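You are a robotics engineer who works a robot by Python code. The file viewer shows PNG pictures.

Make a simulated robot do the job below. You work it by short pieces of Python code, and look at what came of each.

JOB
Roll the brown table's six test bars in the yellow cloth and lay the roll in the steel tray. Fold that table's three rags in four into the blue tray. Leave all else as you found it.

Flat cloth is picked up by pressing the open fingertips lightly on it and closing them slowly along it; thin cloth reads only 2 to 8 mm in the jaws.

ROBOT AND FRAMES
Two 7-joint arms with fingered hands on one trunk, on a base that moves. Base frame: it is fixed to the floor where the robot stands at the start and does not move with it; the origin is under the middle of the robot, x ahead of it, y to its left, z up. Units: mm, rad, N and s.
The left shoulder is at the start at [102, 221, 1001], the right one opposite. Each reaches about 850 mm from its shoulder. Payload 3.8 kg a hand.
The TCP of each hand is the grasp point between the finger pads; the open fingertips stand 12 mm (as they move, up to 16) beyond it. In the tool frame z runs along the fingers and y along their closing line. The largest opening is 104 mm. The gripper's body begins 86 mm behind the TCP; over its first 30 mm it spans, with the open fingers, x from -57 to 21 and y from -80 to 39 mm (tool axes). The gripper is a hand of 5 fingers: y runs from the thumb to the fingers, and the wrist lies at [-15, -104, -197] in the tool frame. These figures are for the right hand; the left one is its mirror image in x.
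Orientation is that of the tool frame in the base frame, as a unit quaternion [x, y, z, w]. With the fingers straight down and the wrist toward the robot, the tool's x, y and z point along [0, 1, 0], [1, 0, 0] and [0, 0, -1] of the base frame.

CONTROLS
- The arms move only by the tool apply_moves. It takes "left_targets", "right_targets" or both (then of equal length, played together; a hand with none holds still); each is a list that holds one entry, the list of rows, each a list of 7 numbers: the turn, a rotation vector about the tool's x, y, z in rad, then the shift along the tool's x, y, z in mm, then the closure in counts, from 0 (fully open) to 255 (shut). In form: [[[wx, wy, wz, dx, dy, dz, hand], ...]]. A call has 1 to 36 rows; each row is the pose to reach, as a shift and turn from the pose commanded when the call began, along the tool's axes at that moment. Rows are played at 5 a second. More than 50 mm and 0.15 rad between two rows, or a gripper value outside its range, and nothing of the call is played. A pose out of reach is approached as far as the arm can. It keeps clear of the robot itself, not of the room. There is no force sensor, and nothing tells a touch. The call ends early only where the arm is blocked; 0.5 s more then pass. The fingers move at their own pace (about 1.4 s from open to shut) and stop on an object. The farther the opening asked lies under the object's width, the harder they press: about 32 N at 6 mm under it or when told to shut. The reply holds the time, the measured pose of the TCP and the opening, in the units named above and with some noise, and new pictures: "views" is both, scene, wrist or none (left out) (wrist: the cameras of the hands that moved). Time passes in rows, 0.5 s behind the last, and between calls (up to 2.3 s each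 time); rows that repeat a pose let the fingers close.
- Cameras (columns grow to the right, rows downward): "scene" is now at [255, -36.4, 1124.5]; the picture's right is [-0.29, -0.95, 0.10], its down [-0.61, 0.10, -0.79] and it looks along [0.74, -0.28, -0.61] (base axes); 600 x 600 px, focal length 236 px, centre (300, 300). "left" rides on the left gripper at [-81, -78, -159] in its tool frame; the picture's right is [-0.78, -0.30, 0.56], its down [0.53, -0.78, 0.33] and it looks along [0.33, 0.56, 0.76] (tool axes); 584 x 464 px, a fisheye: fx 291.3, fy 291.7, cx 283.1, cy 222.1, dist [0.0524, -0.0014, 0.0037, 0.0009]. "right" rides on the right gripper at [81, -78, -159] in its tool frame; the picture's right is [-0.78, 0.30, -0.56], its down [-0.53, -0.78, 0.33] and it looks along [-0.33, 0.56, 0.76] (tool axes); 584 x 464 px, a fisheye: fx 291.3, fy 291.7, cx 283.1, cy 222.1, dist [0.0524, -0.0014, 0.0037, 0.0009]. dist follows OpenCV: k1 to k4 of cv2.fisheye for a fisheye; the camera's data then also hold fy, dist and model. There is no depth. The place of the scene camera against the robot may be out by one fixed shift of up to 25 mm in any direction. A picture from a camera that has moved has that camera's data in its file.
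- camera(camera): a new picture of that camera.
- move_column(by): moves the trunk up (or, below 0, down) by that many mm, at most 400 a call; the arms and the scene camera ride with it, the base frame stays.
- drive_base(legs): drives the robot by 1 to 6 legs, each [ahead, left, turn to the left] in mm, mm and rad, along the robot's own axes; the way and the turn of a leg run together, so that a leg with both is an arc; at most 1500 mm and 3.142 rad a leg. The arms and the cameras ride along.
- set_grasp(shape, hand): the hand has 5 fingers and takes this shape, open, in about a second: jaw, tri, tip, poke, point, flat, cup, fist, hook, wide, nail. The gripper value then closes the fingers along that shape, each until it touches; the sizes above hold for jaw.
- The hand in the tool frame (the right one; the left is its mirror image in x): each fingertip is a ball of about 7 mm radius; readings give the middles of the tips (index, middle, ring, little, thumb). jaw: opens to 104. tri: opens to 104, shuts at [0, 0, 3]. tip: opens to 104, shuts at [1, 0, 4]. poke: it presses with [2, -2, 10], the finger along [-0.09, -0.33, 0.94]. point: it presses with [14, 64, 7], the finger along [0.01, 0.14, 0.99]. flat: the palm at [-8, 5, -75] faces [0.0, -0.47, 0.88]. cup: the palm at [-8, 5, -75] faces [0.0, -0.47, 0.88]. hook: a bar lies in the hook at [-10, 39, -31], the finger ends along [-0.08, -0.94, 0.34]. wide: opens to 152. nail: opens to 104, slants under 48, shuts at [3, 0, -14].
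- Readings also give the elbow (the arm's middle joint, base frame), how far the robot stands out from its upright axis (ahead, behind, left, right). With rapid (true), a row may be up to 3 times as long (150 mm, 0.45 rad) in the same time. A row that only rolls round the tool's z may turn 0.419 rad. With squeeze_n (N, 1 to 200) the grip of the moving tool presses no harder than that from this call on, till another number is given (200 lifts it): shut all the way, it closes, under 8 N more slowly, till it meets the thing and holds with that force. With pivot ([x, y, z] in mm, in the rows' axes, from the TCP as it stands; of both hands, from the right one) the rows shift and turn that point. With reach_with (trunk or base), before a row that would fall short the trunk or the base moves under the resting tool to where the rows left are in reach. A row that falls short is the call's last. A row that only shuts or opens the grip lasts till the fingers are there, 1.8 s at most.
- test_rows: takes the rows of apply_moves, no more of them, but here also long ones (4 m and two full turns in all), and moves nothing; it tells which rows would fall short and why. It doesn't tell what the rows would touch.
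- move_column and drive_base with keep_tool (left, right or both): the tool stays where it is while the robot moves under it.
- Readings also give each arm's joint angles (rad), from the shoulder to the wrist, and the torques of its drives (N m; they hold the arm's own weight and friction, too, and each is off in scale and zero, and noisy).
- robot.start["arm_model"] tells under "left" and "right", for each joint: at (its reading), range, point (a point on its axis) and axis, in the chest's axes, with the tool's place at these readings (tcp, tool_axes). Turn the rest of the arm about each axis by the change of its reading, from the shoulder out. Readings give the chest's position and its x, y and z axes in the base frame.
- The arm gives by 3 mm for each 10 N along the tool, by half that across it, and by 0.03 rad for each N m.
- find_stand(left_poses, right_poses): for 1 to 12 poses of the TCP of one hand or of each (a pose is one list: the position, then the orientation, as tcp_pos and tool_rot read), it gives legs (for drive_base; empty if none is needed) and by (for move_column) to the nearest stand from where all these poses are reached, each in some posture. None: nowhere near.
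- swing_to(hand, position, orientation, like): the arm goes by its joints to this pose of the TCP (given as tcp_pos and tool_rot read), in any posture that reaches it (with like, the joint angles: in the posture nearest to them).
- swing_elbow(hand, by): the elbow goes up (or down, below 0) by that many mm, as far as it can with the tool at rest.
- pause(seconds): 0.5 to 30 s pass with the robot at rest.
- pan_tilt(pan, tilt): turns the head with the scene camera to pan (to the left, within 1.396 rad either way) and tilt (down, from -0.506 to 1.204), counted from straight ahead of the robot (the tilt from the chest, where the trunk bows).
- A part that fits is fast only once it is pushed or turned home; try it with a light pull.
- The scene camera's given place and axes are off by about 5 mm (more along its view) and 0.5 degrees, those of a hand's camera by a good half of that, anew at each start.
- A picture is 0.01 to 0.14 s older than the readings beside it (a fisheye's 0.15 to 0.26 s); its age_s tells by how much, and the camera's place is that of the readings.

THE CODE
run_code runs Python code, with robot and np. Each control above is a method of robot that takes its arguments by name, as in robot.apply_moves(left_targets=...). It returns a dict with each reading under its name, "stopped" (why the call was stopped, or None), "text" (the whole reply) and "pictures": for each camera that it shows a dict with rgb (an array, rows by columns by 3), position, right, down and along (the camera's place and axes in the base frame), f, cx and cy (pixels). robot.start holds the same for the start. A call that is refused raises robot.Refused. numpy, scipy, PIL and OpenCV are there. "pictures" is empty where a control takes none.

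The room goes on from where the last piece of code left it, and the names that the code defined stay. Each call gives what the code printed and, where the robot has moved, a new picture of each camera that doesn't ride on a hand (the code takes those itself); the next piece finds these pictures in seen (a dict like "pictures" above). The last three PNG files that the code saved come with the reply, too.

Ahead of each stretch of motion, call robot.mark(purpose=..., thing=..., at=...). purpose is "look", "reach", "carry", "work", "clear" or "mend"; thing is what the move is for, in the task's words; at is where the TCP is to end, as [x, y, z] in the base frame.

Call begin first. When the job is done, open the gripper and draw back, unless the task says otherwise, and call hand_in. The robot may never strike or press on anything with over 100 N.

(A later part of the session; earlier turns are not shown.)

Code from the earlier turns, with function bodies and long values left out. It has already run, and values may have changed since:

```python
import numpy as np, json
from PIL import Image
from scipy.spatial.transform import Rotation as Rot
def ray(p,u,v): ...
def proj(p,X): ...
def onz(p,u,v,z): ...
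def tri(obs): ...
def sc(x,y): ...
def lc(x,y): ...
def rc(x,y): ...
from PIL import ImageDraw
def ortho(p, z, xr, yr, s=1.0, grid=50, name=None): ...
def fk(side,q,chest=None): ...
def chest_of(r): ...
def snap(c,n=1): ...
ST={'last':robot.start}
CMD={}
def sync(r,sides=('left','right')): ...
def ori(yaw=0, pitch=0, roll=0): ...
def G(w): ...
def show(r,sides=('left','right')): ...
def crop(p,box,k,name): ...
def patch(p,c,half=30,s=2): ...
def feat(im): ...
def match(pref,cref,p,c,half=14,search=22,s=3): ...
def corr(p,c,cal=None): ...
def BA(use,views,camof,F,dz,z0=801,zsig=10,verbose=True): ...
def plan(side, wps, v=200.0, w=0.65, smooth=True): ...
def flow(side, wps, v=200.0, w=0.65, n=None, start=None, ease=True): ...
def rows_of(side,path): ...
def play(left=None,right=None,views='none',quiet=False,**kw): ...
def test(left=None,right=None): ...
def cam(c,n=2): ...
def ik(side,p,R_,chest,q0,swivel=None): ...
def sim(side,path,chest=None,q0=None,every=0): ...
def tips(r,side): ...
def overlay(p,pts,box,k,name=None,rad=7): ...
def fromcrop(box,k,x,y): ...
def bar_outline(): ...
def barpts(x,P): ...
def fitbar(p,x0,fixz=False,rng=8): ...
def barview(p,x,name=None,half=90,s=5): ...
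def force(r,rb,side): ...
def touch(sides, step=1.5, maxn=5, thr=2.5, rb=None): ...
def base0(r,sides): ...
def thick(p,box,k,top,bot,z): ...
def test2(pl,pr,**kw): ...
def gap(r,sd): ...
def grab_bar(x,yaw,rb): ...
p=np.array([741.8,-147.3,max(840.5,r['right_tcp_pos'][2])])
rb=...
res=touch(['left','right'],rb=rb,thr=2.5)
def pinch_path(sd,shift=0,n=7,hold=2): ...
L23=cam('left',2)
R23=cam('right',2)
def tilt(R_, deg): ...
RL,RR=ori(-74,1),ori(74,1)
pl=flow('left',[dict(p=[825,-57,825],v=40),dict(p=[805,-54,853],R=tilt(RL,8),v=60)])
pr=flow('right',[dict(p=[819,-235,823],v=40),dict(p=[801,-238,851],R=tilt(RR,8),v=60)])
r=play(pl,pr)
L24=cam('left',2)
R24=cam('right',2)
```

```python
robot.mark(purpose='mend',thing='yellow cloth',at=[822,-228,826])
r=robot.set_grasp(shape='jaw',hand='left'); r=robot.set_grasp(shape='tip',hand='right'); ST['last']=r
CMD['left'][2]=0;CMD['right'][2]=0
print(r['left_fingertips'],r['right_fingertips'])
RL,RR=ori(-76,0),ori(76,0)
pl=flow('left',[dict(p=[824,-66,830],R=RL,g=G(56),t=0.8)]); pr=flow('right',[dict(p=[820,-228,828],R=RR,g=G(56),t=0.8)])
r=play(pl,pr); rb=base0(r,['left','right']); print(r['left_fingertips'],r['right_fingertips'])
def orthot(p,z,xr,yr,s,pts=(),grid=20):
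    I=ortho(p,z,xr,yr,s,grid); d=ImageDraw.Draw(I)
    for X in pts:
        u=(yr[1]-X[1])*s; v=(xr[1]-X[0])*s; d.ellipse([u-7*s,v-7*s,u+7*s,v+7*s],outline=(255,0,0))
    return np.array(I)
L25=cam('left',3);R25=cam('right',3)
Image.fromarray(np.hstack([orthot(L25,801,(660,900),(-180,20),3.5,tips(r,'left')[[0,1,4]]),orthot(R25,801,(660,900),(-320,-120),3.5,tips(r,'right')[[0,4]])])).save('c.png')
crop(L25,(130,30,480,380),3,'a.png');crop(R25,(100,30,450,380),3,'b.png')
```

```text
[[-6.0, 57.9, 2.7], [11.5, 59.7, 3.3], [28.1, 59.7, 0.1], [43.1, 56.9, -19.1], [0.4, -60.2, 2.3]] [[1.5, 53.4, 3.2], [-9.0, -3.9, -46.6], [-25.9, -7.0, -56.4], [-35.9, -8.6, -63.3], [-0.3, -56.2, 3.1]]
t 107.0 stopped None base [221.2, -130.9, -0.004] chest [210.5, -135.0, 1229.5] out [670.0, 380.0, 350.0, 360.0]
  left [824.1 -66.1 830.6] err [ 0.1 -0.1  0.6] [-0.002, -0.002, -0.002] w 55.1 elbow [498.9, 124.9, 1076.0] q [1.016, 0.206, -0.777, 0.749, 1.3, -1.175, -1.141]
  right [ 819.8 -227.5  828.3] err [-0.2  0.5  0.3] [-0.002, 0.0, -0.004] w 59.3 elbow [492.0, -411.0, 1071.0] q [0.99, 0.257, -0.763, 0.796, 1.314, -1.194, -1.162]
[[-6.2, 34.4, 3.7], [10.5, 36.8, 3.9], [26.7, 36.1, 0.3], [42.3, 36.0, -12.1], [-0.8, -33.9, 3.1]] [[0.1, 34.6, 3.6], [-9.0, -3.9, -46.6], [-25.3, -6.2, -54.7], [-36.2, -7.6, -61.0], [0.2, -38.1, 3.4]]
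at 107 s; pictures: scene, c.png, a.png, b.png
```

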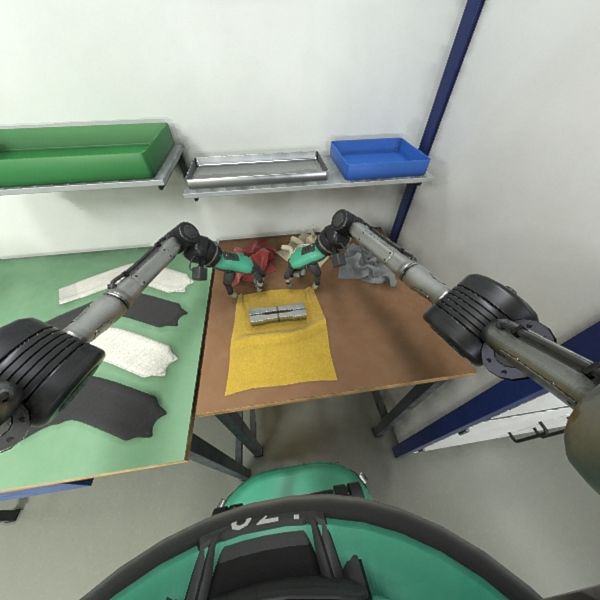

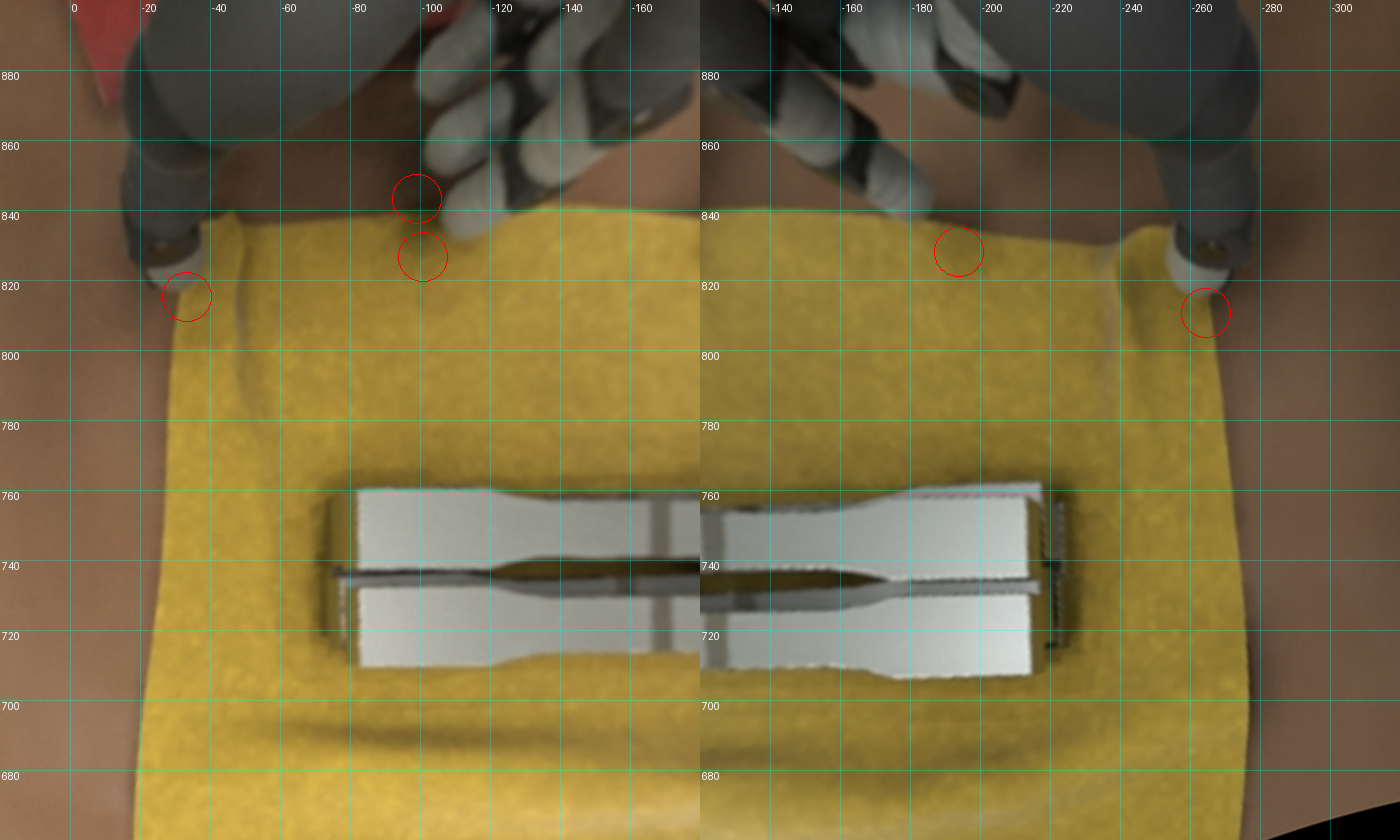

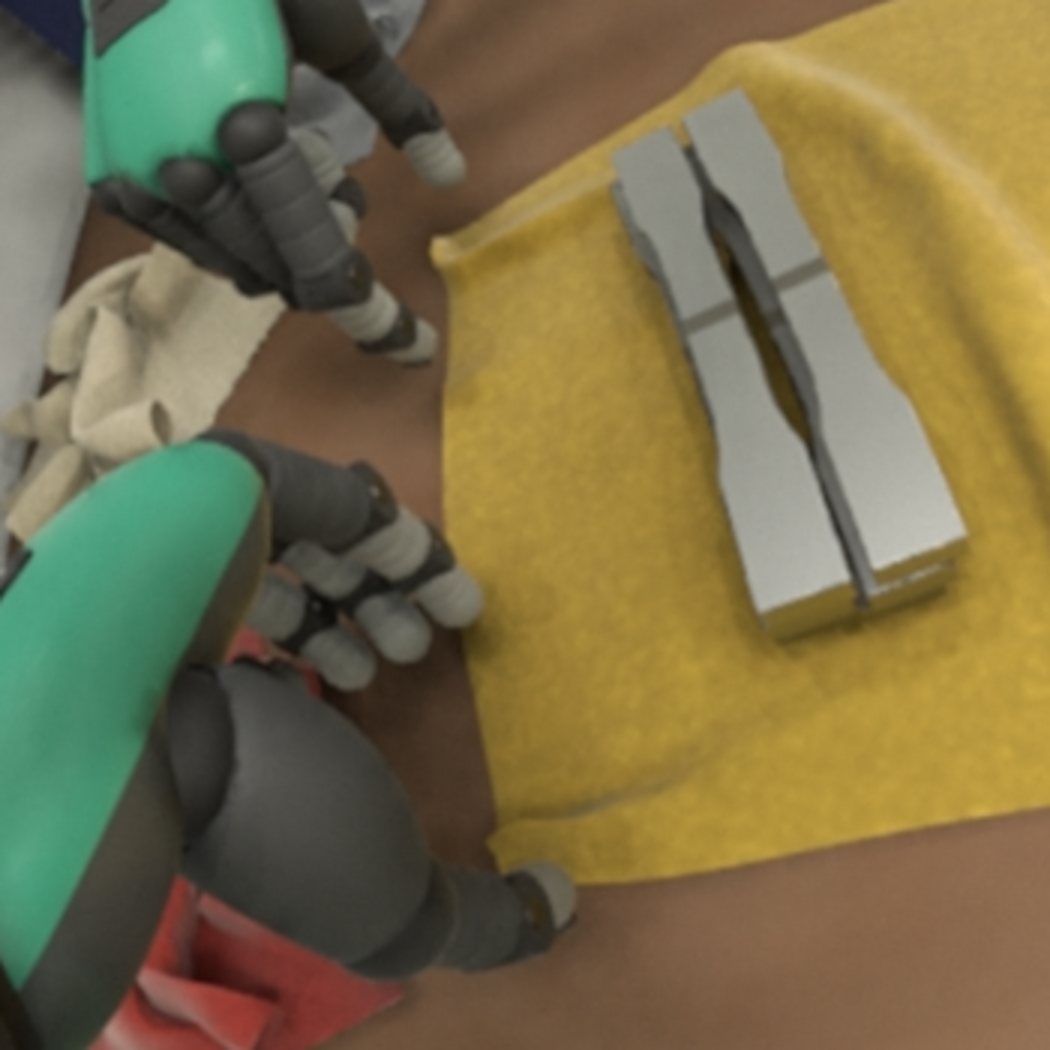

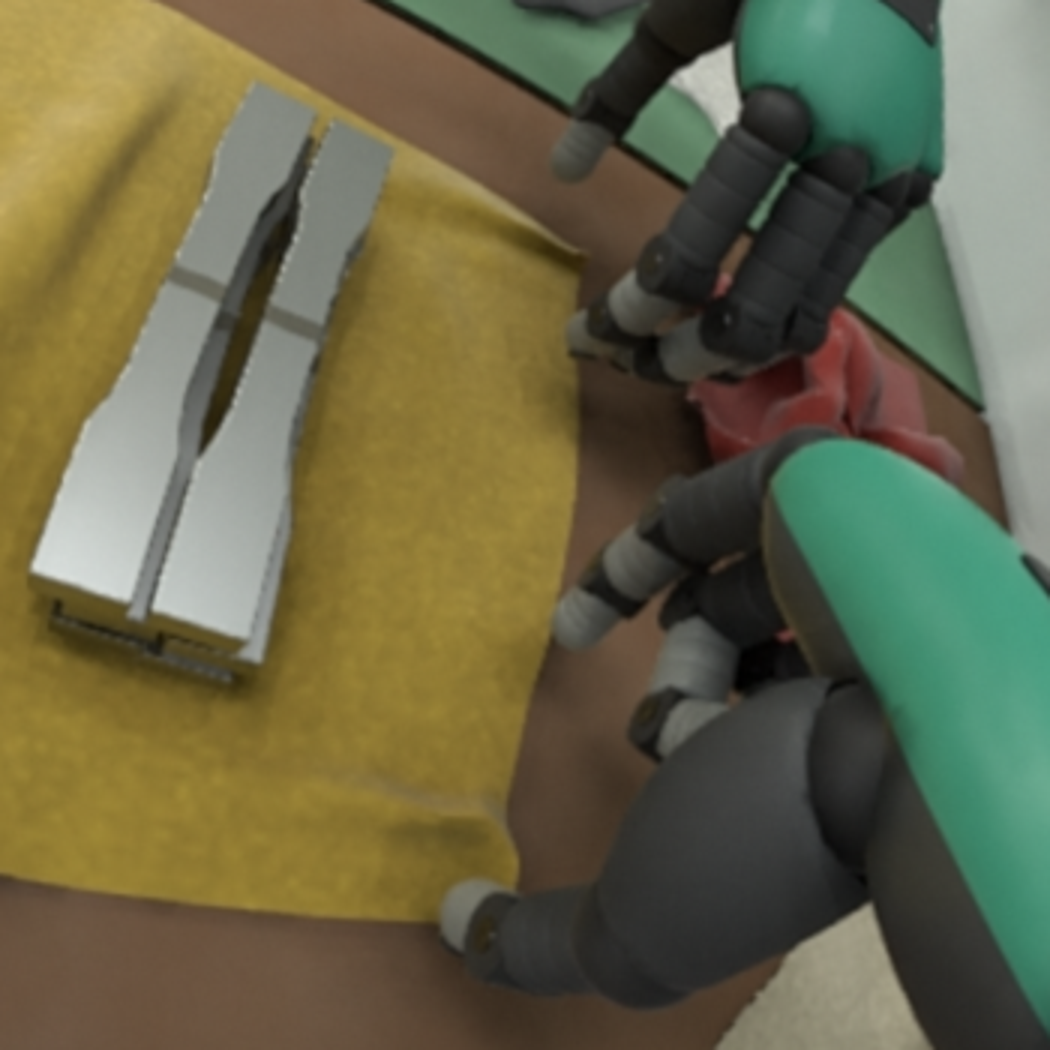

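```python
pl=plan('left',[dict(p=[823,-70,818],v=50),dict(p=[823,-70,808.5],v=25)])
pr=plan('right',[dict(p=[819,-222,816],v=50),dict(p=[819,-222,806],v=25)])
r=play(pl,pr,quiet=True); res=touch(['left','right'],rb=rb,thr=2.5); r=ST['last']; print(res,r['left_tcp_pos'],r['right_tcp_pos'])
pl=plan('left',[dict(p=CMD['left'][0]+[0,-11,0],g=G(1),n=9,hold=2)]); pr=plan('right',[dict(p=CMD['right'][0]+[0,11,0],g=G(0.5),n=9,hold=2)])
r=play(pl,pr,squeeze_n=12); print(r['left_fingertips'],r['right_fingertips'],force(r,rb,'left'),force(r,rb,'right'))
L26=cam('left',2);R26=cam('right',2)
crop(L26,(130,30,480,380),3,'a.png');crop(R26,(100,30,450,380),3,'b.png')
```

```text
left z 808.5 F 2.6 +- 0.6 give 2.2 -> 3.3
   right z 806.0 F 3.6 +- 0.6 give 1.9 -> 4.1
{'left': np.float64(809.5009784410264), 'right': np.float64(807.215758054461)} [823.0, -70.5, 811.3] [819.2, -221.8, 808.2]
t 111.0 stopped None base [221.2, -130.9, -0.004] chest [210.3, -134.9, 1229.4] out [670.0, 380.0, 350.0, 360.0]
  left [822.6 -80.7 810. ] err [-0.4  0.3  1.5] [-0.004, -0.002, -0.002] w 12.2 elbow [499.8, 107.8, 1074.0] q [1.016, 0.147, -0.777, 0.658, 1.292, -1.129, -1.185]
  right [ 818.7 -210.2  806.8] err [-0.3  0.8  0.8] [-0.002, 0.0, -0.004] w 12.9 elbow [495.0, -392.0, 1069.0] q [0.99, 0.192, -0.766, 0.703, 1.3, -1.147, -1.203]
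[[-5.9, 9.9, 3.7], [10.4, 11.0, 1.1], [27.1, 9.0, 1.5], [42.1, 11.3, -12.7], [-1.3, -3.9, -0.3]] [[0.7, 8.2, 2.0], [-8.7, -2.5, -59.1], [-25.8, -5.3, -64.7], [-37.4, -6.5, -70.0], [1.4, -7.4, 0.6]] (2.077342990850009, 0.5727744078236937) (1.3602826145413855, 0.5729736172664629)
at 111 s; pictures: scene, a.png, b.png
```

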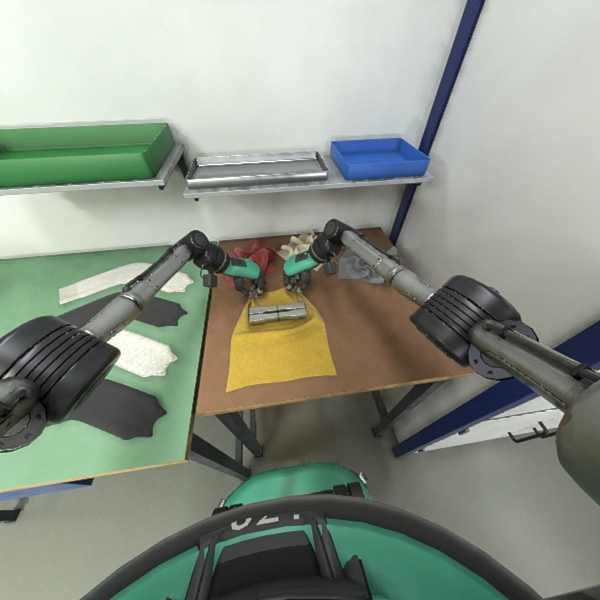

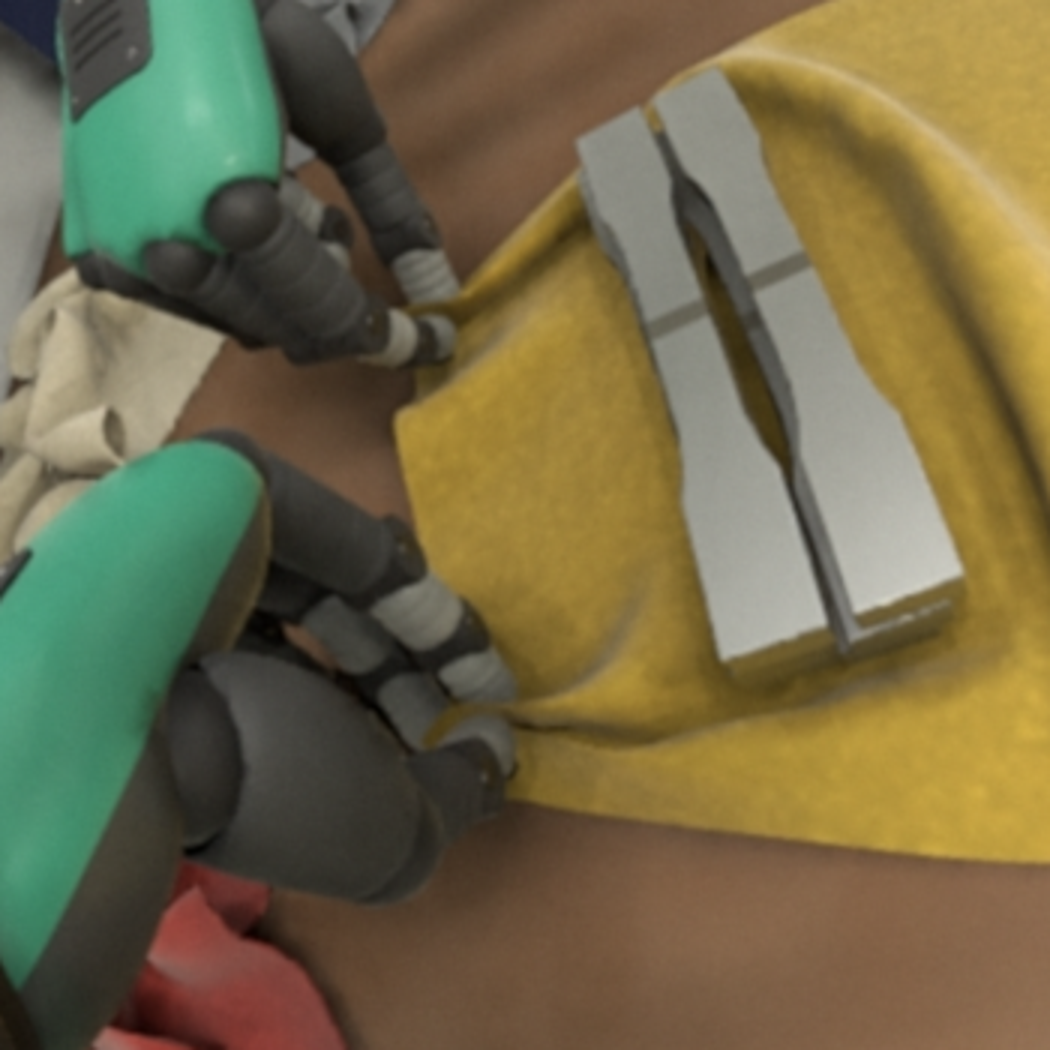

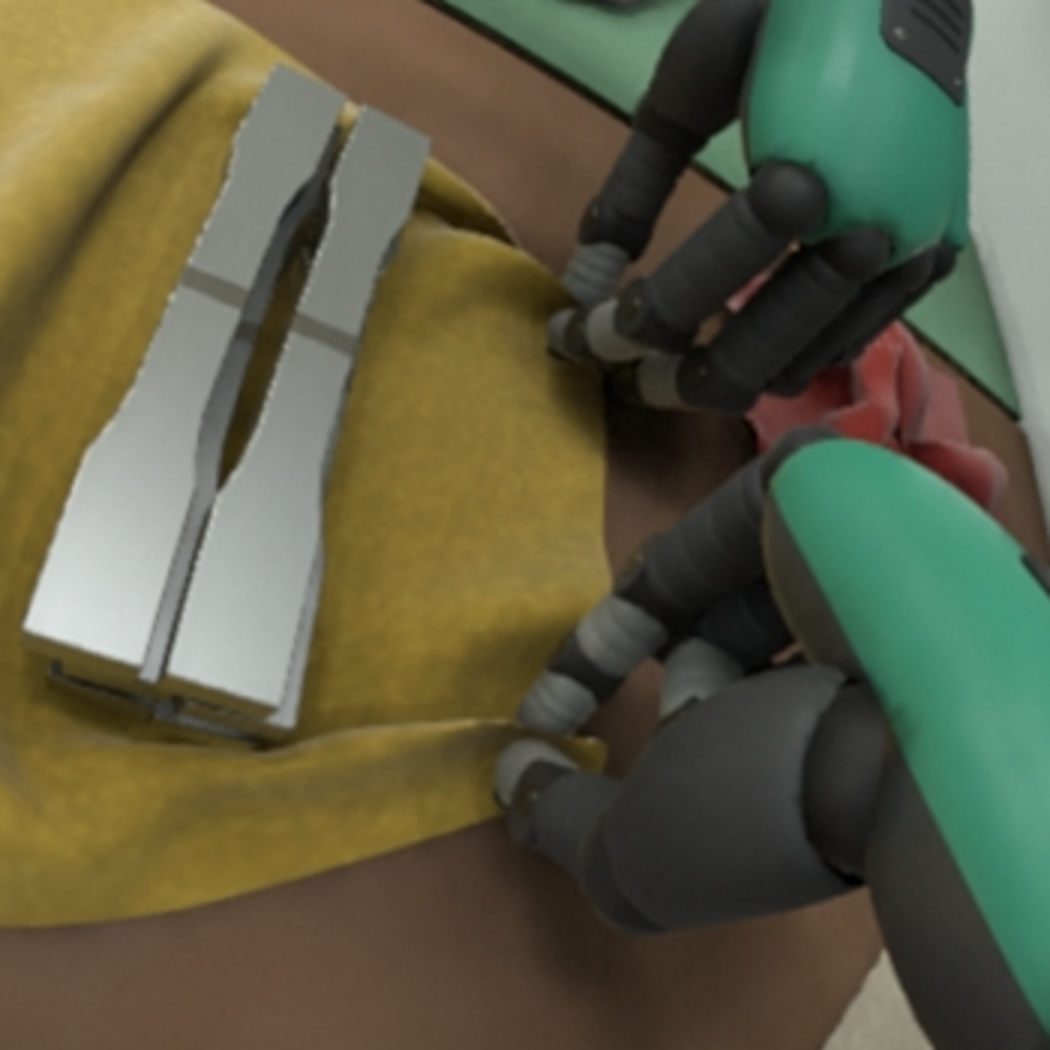

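```python
robot.mark(purpose='work',thing='yellow cloth',at=[775,-211,858])
pl=flow('left',[dict(p=[819,-81,822],v=40),dict(p=[804,-80,843],R=tilt(RL,6),v=60),dict(p=[778,-79,859],R=tilt(RL,18),v=60)])
pr=flow('right',[dict(p=[815,-211,820],v=40),dict(p=[801,-212,841],R=tilt(RR,6),v=60),dict(p=[776,-213,857],R=tilt(RR,18),v=60)])
r=play(pl,pr); print(r['left_fingertips'],r['right_fingertips'])
L27=cam('left',2);R27=cam('right',2)
crop(L27,(130,30,480,380),3,'a.png');crop(R27,(100,30,450,380),3,'b.png')
```

```text
t 113.6 stopped None base [221.2, -130.9, -0.004] chest [210.6, -134.9, 1229.2] out [610.0, 380.0, 420.0, 430.0]
  left [777.7 -79.  859.5] err [-0.3  0.   0.5] [-0.001, -0.003, -0.006] w 6.8 elbow [432.1, 207.1, 1030.0] q [0.731, 0.499, -0.805, 1.497, 1.082, -0.953, -0.86]
  right [ 776.  -212.6  857.2] err [0.  0.4 0.2] [0.003, 0.004, 0.001] w 12.5 elbow [421.9, -485.0, 1026.8] q [0.695, 0.522, -0.752, 1.508, 1.103, -0.974, -0.916]
[[-6.2, 9.7, 3.3], [9.9, 8.8, 3.0], [27.1, 4.8, 1.5], [42.9, 6.8, -13.5], [-1.3, -3.9, -0.3]] [[0.7, 8.2, 2.0], [-8.6, -1.6, -58.8], [-24.4, -4.4, -65.6], [-36.8, -4.8, -71.1], [1.0, -5.9, 1.4]]
at 114 s; pictures: scene, a.png, b.png
```

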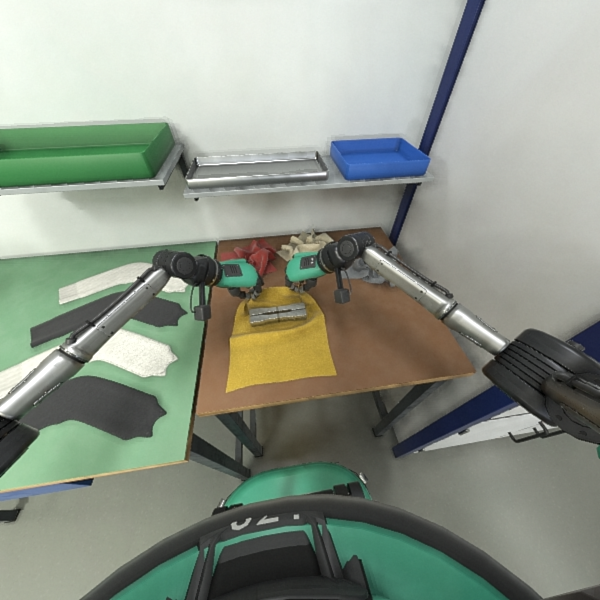

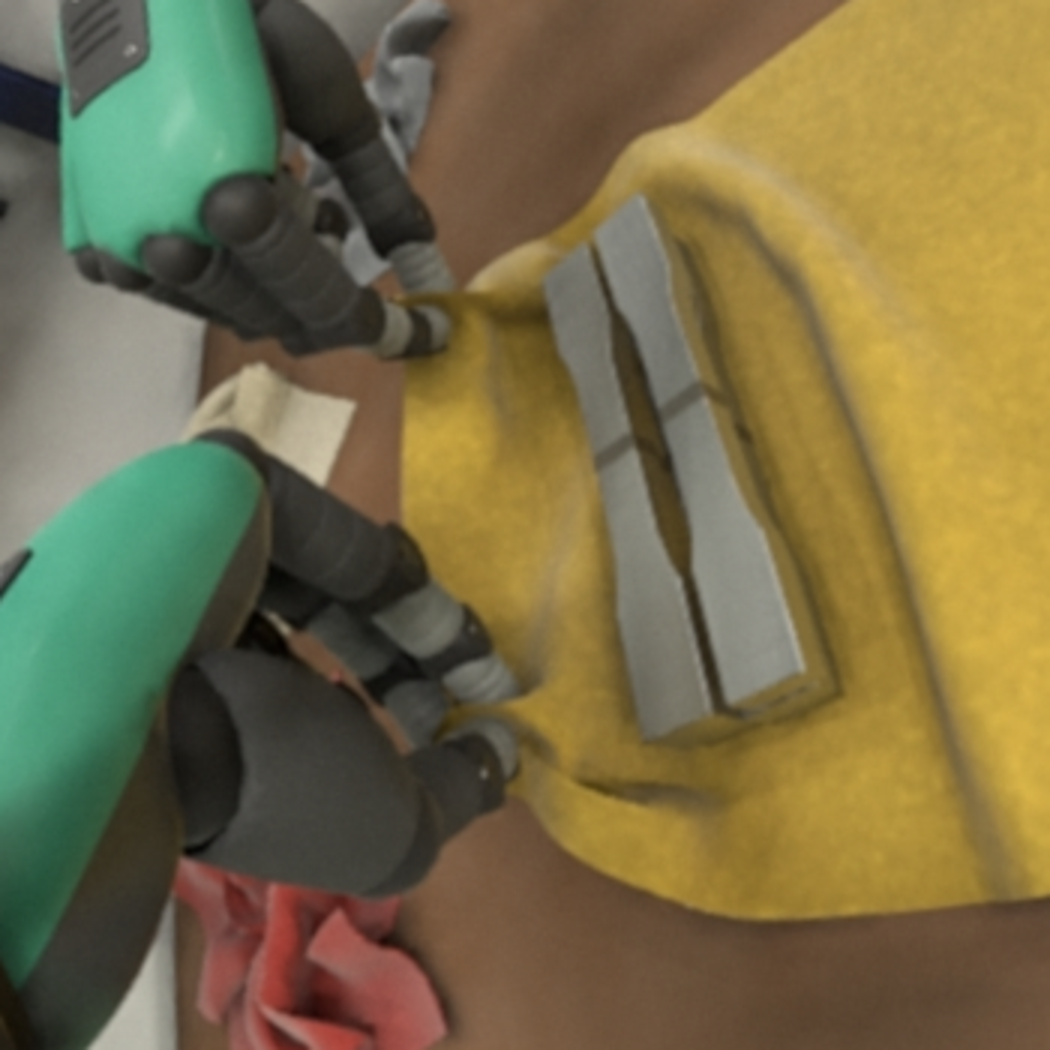

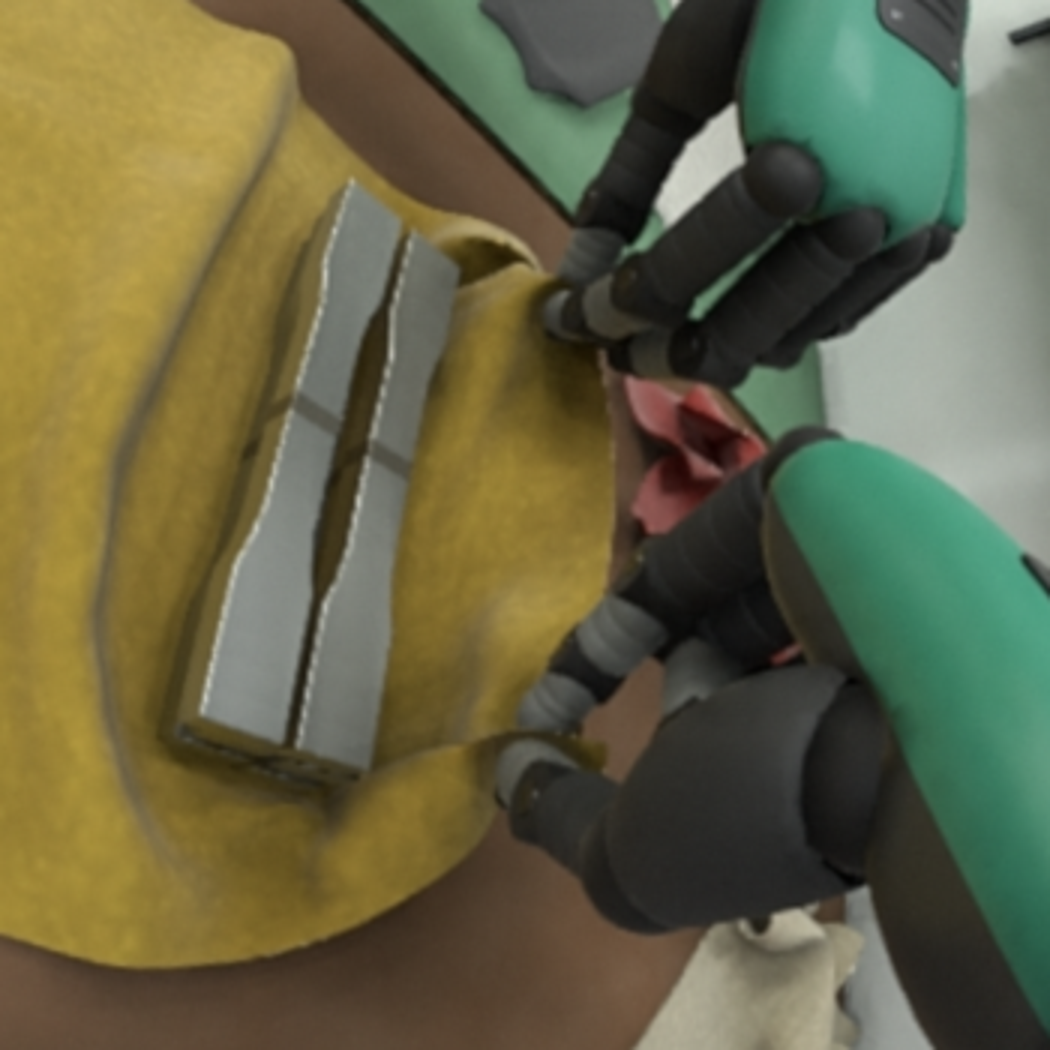

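```python
robot.mark(purpose='work',thing='yellow cloth',at=[732,-213,848])
pl=flow('left',[dict(p=[755,-79,861],R=tilt(RL,33),v=60),dict(p=[733,-79,852],R=tilt(RL,48),v=50)])
pr=flow('right',[dict(p=[753,-213,859],R=tilt(RR,33),v=60),dict(p=[731,-213,849],R=tilt(RR,48),v=50)])
sim('right',pr); sim('left',pl)
if test2(pl,pr):
    r=play(pl,pr); print(r['left_fingertips'],r['right_fingertips'])
    L28=cam('left',2);R28=cam('right',2);S28=cam('scene',3)
    crop(L28,(130,30,480,380),3,'a.png');crop(R28,(100,30,450,380),3,'b.png');crop(S28,(200,260,360,410),7,'c.png')
```

```text
right end elbow [ 320.5 -522.9  995.9] wrist [ 577.2 -318.   973. ] q [0.27, 0.67, -0.7, 1.87, 0.59, -0.44, -0.86] worst 0.0 min-y elbow [ 339.8 -523.1 1002.9]
left end elbow [333.1 244.1 993.5] wrist [579.3  26.  976. ] q [0.32, 0.64, -0.76, 1.87, 0.48, -0.47, -0.75] worst 0.0 min-y elbow [ 411.5  222.1 1022.4]
5 every row is in reach
t 115.2 stopped None base [221.2, -130.9, -0.004] chest [210.9, -135.2, 1230.1] out [540.0, 380.0, 460.0, 470.0]
  left [732.9 -78.7 852. ] err [-0.1  0.3  0. ] [-0.002, -0.002, -0.002] w 6.8 elbow [331.8, 244.1, 994.0] q [0.311, 0.639, -0.75, 1.866, 0.49, -0.464, -0.763]
  right [ 731.3 -212.5  849. ] err [0.3 0.5 0. ] [-0.001, 0.002, -0.0] w 12.5 elbow [322.0, -524.0, 998.0] q [0.278, 0.677, -0.71, 1.873, 0.581, -0.44, -0.848]
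[[-6.2, 9.7, 3.3], [9.9, 8.8, 3.0], [27.1, 4.8, 1.5], [42.9, 6.8, -13.5], [-1.3, -3.9, -0.3]] [[0.9, 8.3, 2.2], [-8.6, -1.6, -58.8], [-24.4, -4.4, -65.6], [-36.8, -4.8, -71.1], [1.0, -5.9, 1.4]]
at 115 s; pictures: scene, a.png, b.png, c.png
```

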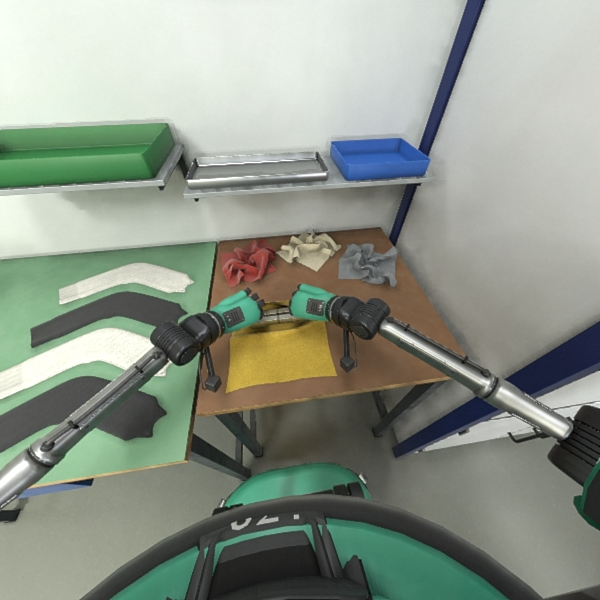

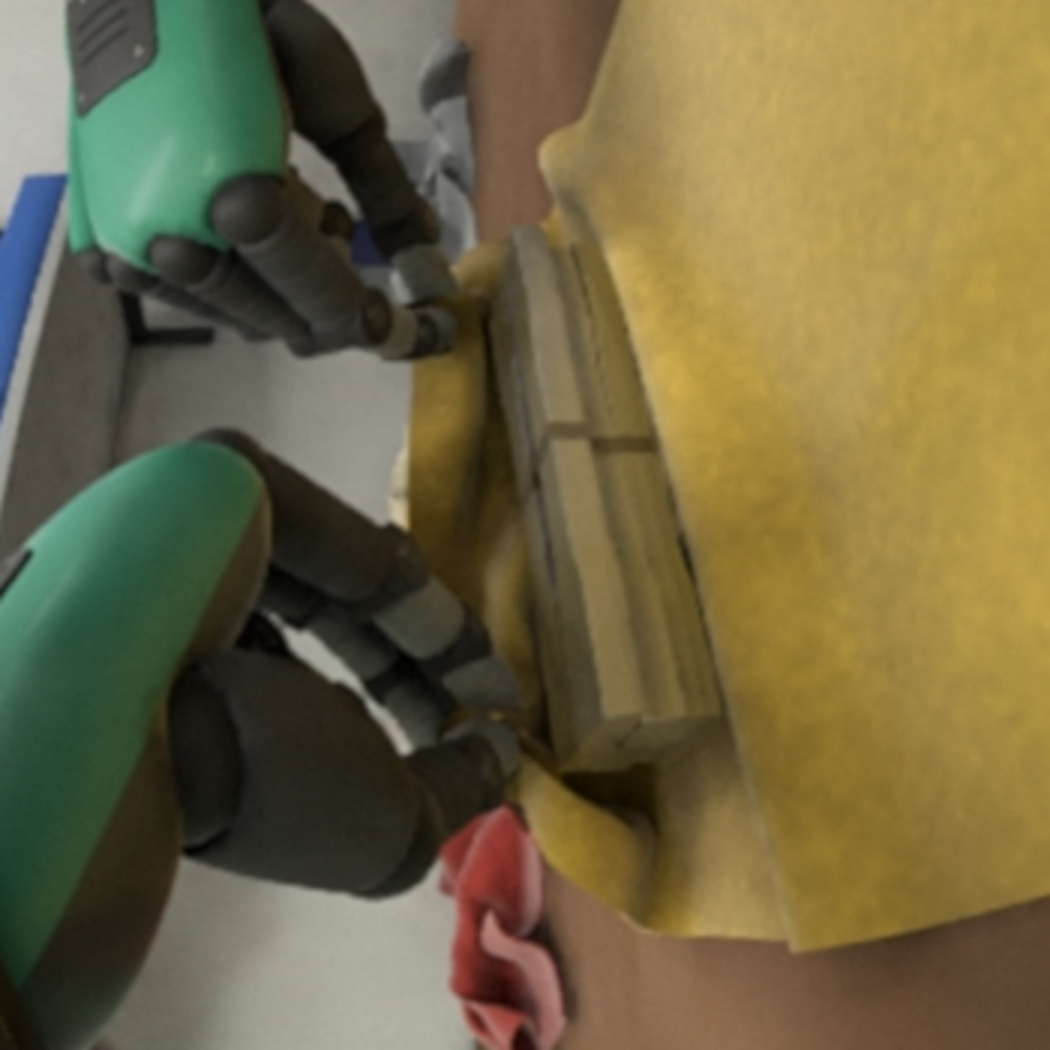

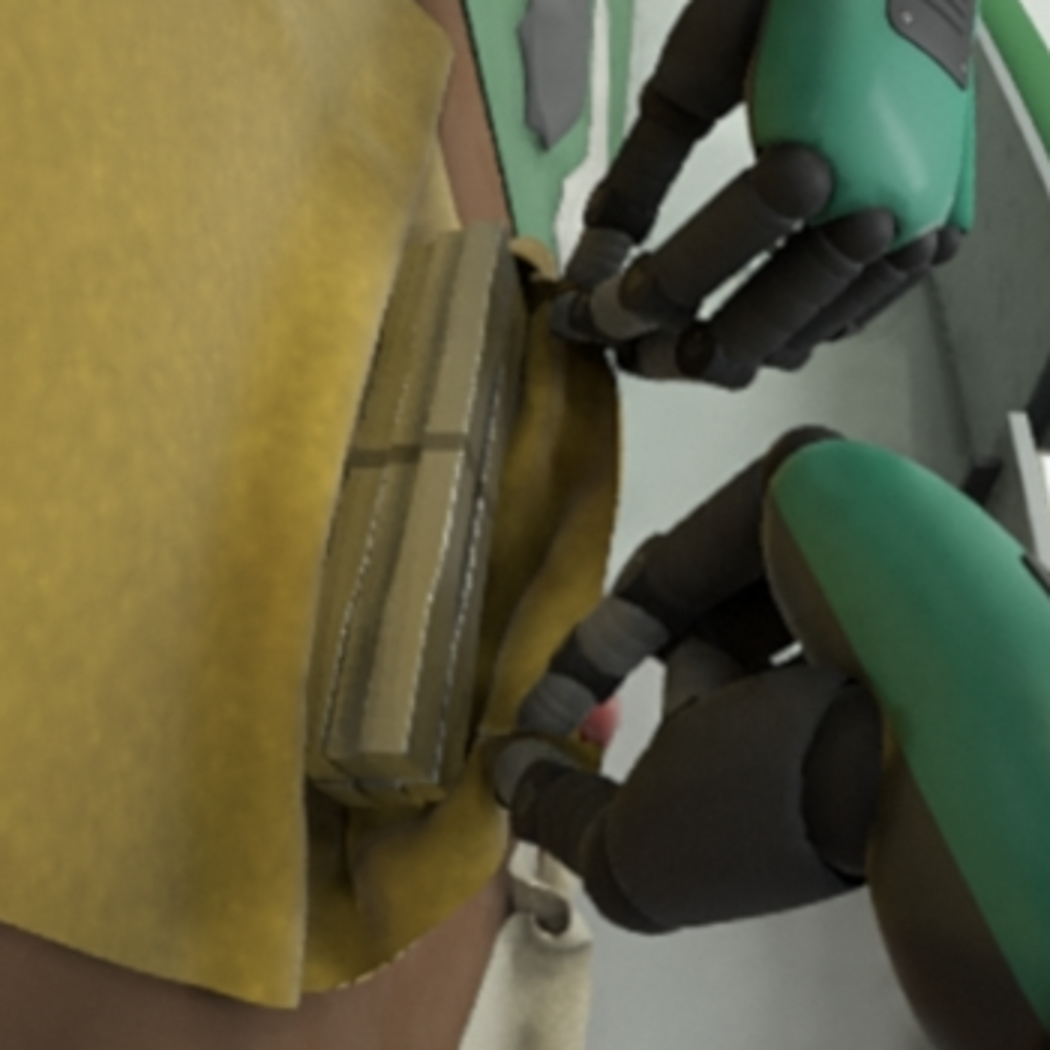

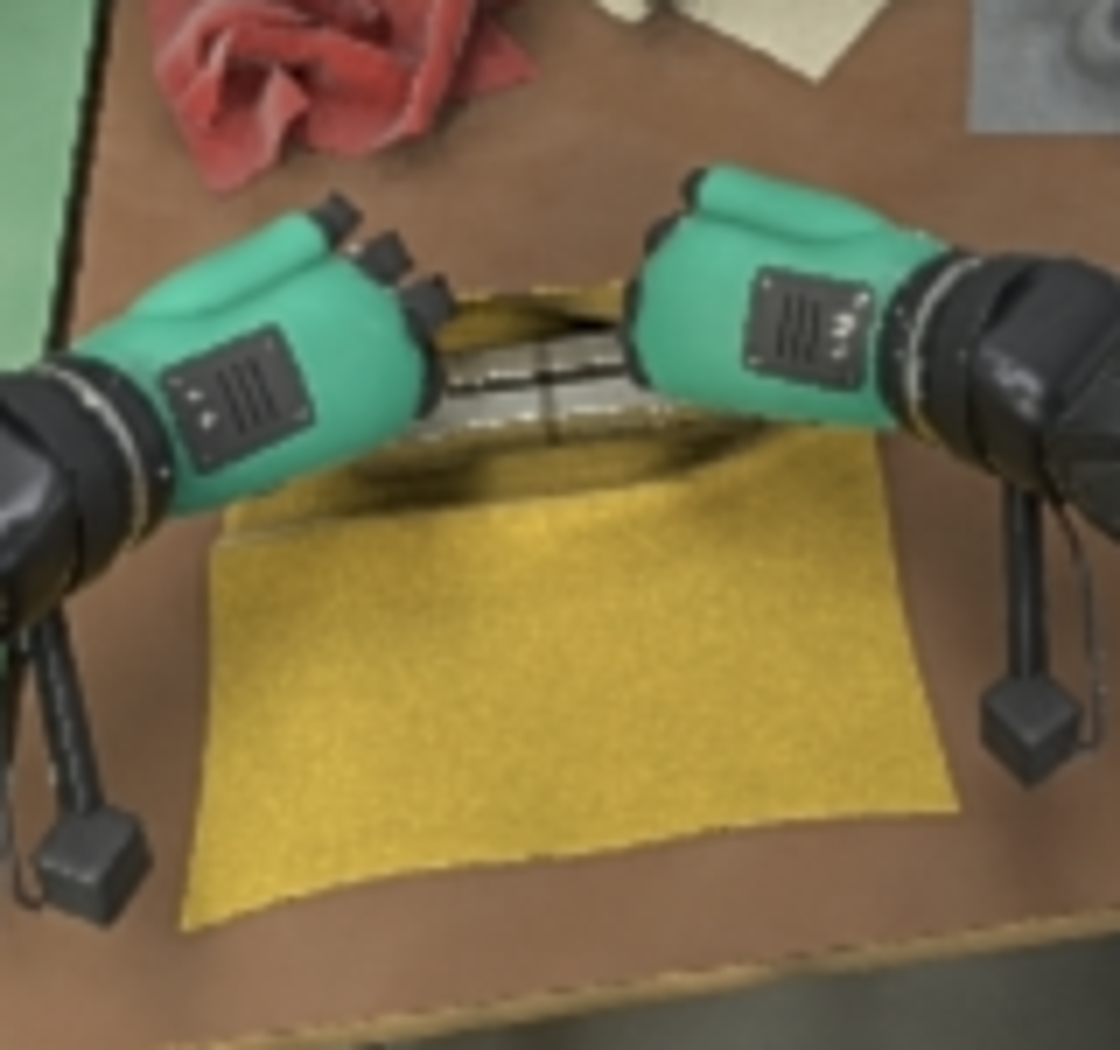

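```python
robot.mark(purpose='clear',thing='yellow cloth',at=[690,-232,885])
pl=plan('left',[dict(p=[729,-79,846],R=tilt(RL,52),n=2),dict(p=[727,-74,846],g=G(30),n=3)])
pr=plan('right',[dict(p=[727,-213,843],R=tilt(RR,52),n=2),dict(p=[725,-218,843],g=G(30),n=3)])
pl+=flow('left',[dict(p=[705,-66,858],R=tilt(RL,48),v=50),dict(p=[650,-52,880],R=tilt(ori(-85),20),g=G(50),v=120)],start=pl[-1])
pr+=flow('right',[dict(p=[703,-226,855],R=tilt(RR,48),v=50),dict(p=[648,-232,878],R=tilt(ori(85),20),g=G(50),v=120)],start=pr[-1])
sim('right',pr); sim('left',pl)
if test2(pl,pr):
    r=play(pl,pr); print(r['left_fingertips'],r['right_fingertips'])
    L29=cam('left',2);R29=cam('right',2);S29=cam('scene',3)
    crop(L29,(130,30,480,380),3,'a.png');crop(R29,(100,30,450,380),3,'b.png');crop(S29,(200,260,360,410),7,'c.png')
```

```text
right end elbow [ 350.3 -566.7 1049.3] wrist [ 585.9 -337.4 1065.4] q [0.47, 0.87, -0.75, 2.05, 1.1, -0.95, -0.81] worst 0.0 min-y elbow [ 350.3 -566.7 1049.3]
left end elbow [ 360.8  290.9 1048.7] wrist [ 588.    53.3 1067.3] q [0.52, 0.85, -0.8, 2.05, 1.07, -0.95, -0.77] worst 0.0 min-y elbow [317.4 239.  986.3]
12 every row is in reach
t 118.1 stopped None base [221.2, -130.9, -0.004] chest [210.5, -135.2, 1230.1] out [470.0, 380.0, 500.0, 510.0]
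  left [649.2 -51.5 880. ] err [-0.8  0.5  0. ] [-0.003, -0.003, 0.001] w 48.3 elbow [359.0, 291.2, 1048.0] q [0.51, 0.85, -0.791, 2.047, 1.08, -0.951, -0.773]
  right [ 648.  -232.4  878.4] err [ 0.  -0.4  0.4] [-0.003, 0.001, -0.001] w 47.9 elbow [350.0, -567.1, 1049.2] q [0.471, 0.871, -0.749, 2.051, 1.108, -0.951, -0.817]
[[-5.7, 31.4, 4.3], [10.9, 31.5, 4.5], [27.1, 33.6, 0.6], [43.1, 35.2, -11.9], [0.7, -33.3, 3.4]] [[-0.3, 32.0, 4.4], [-9.0, -3.2, -47.1], [-25.0, -7.9, -55.3], [-36.0, -9.3, -62.8], [-0.4, -33.3, 3.7]]
at 118 s; pictures: scene, a.png, b.png, c.png
```

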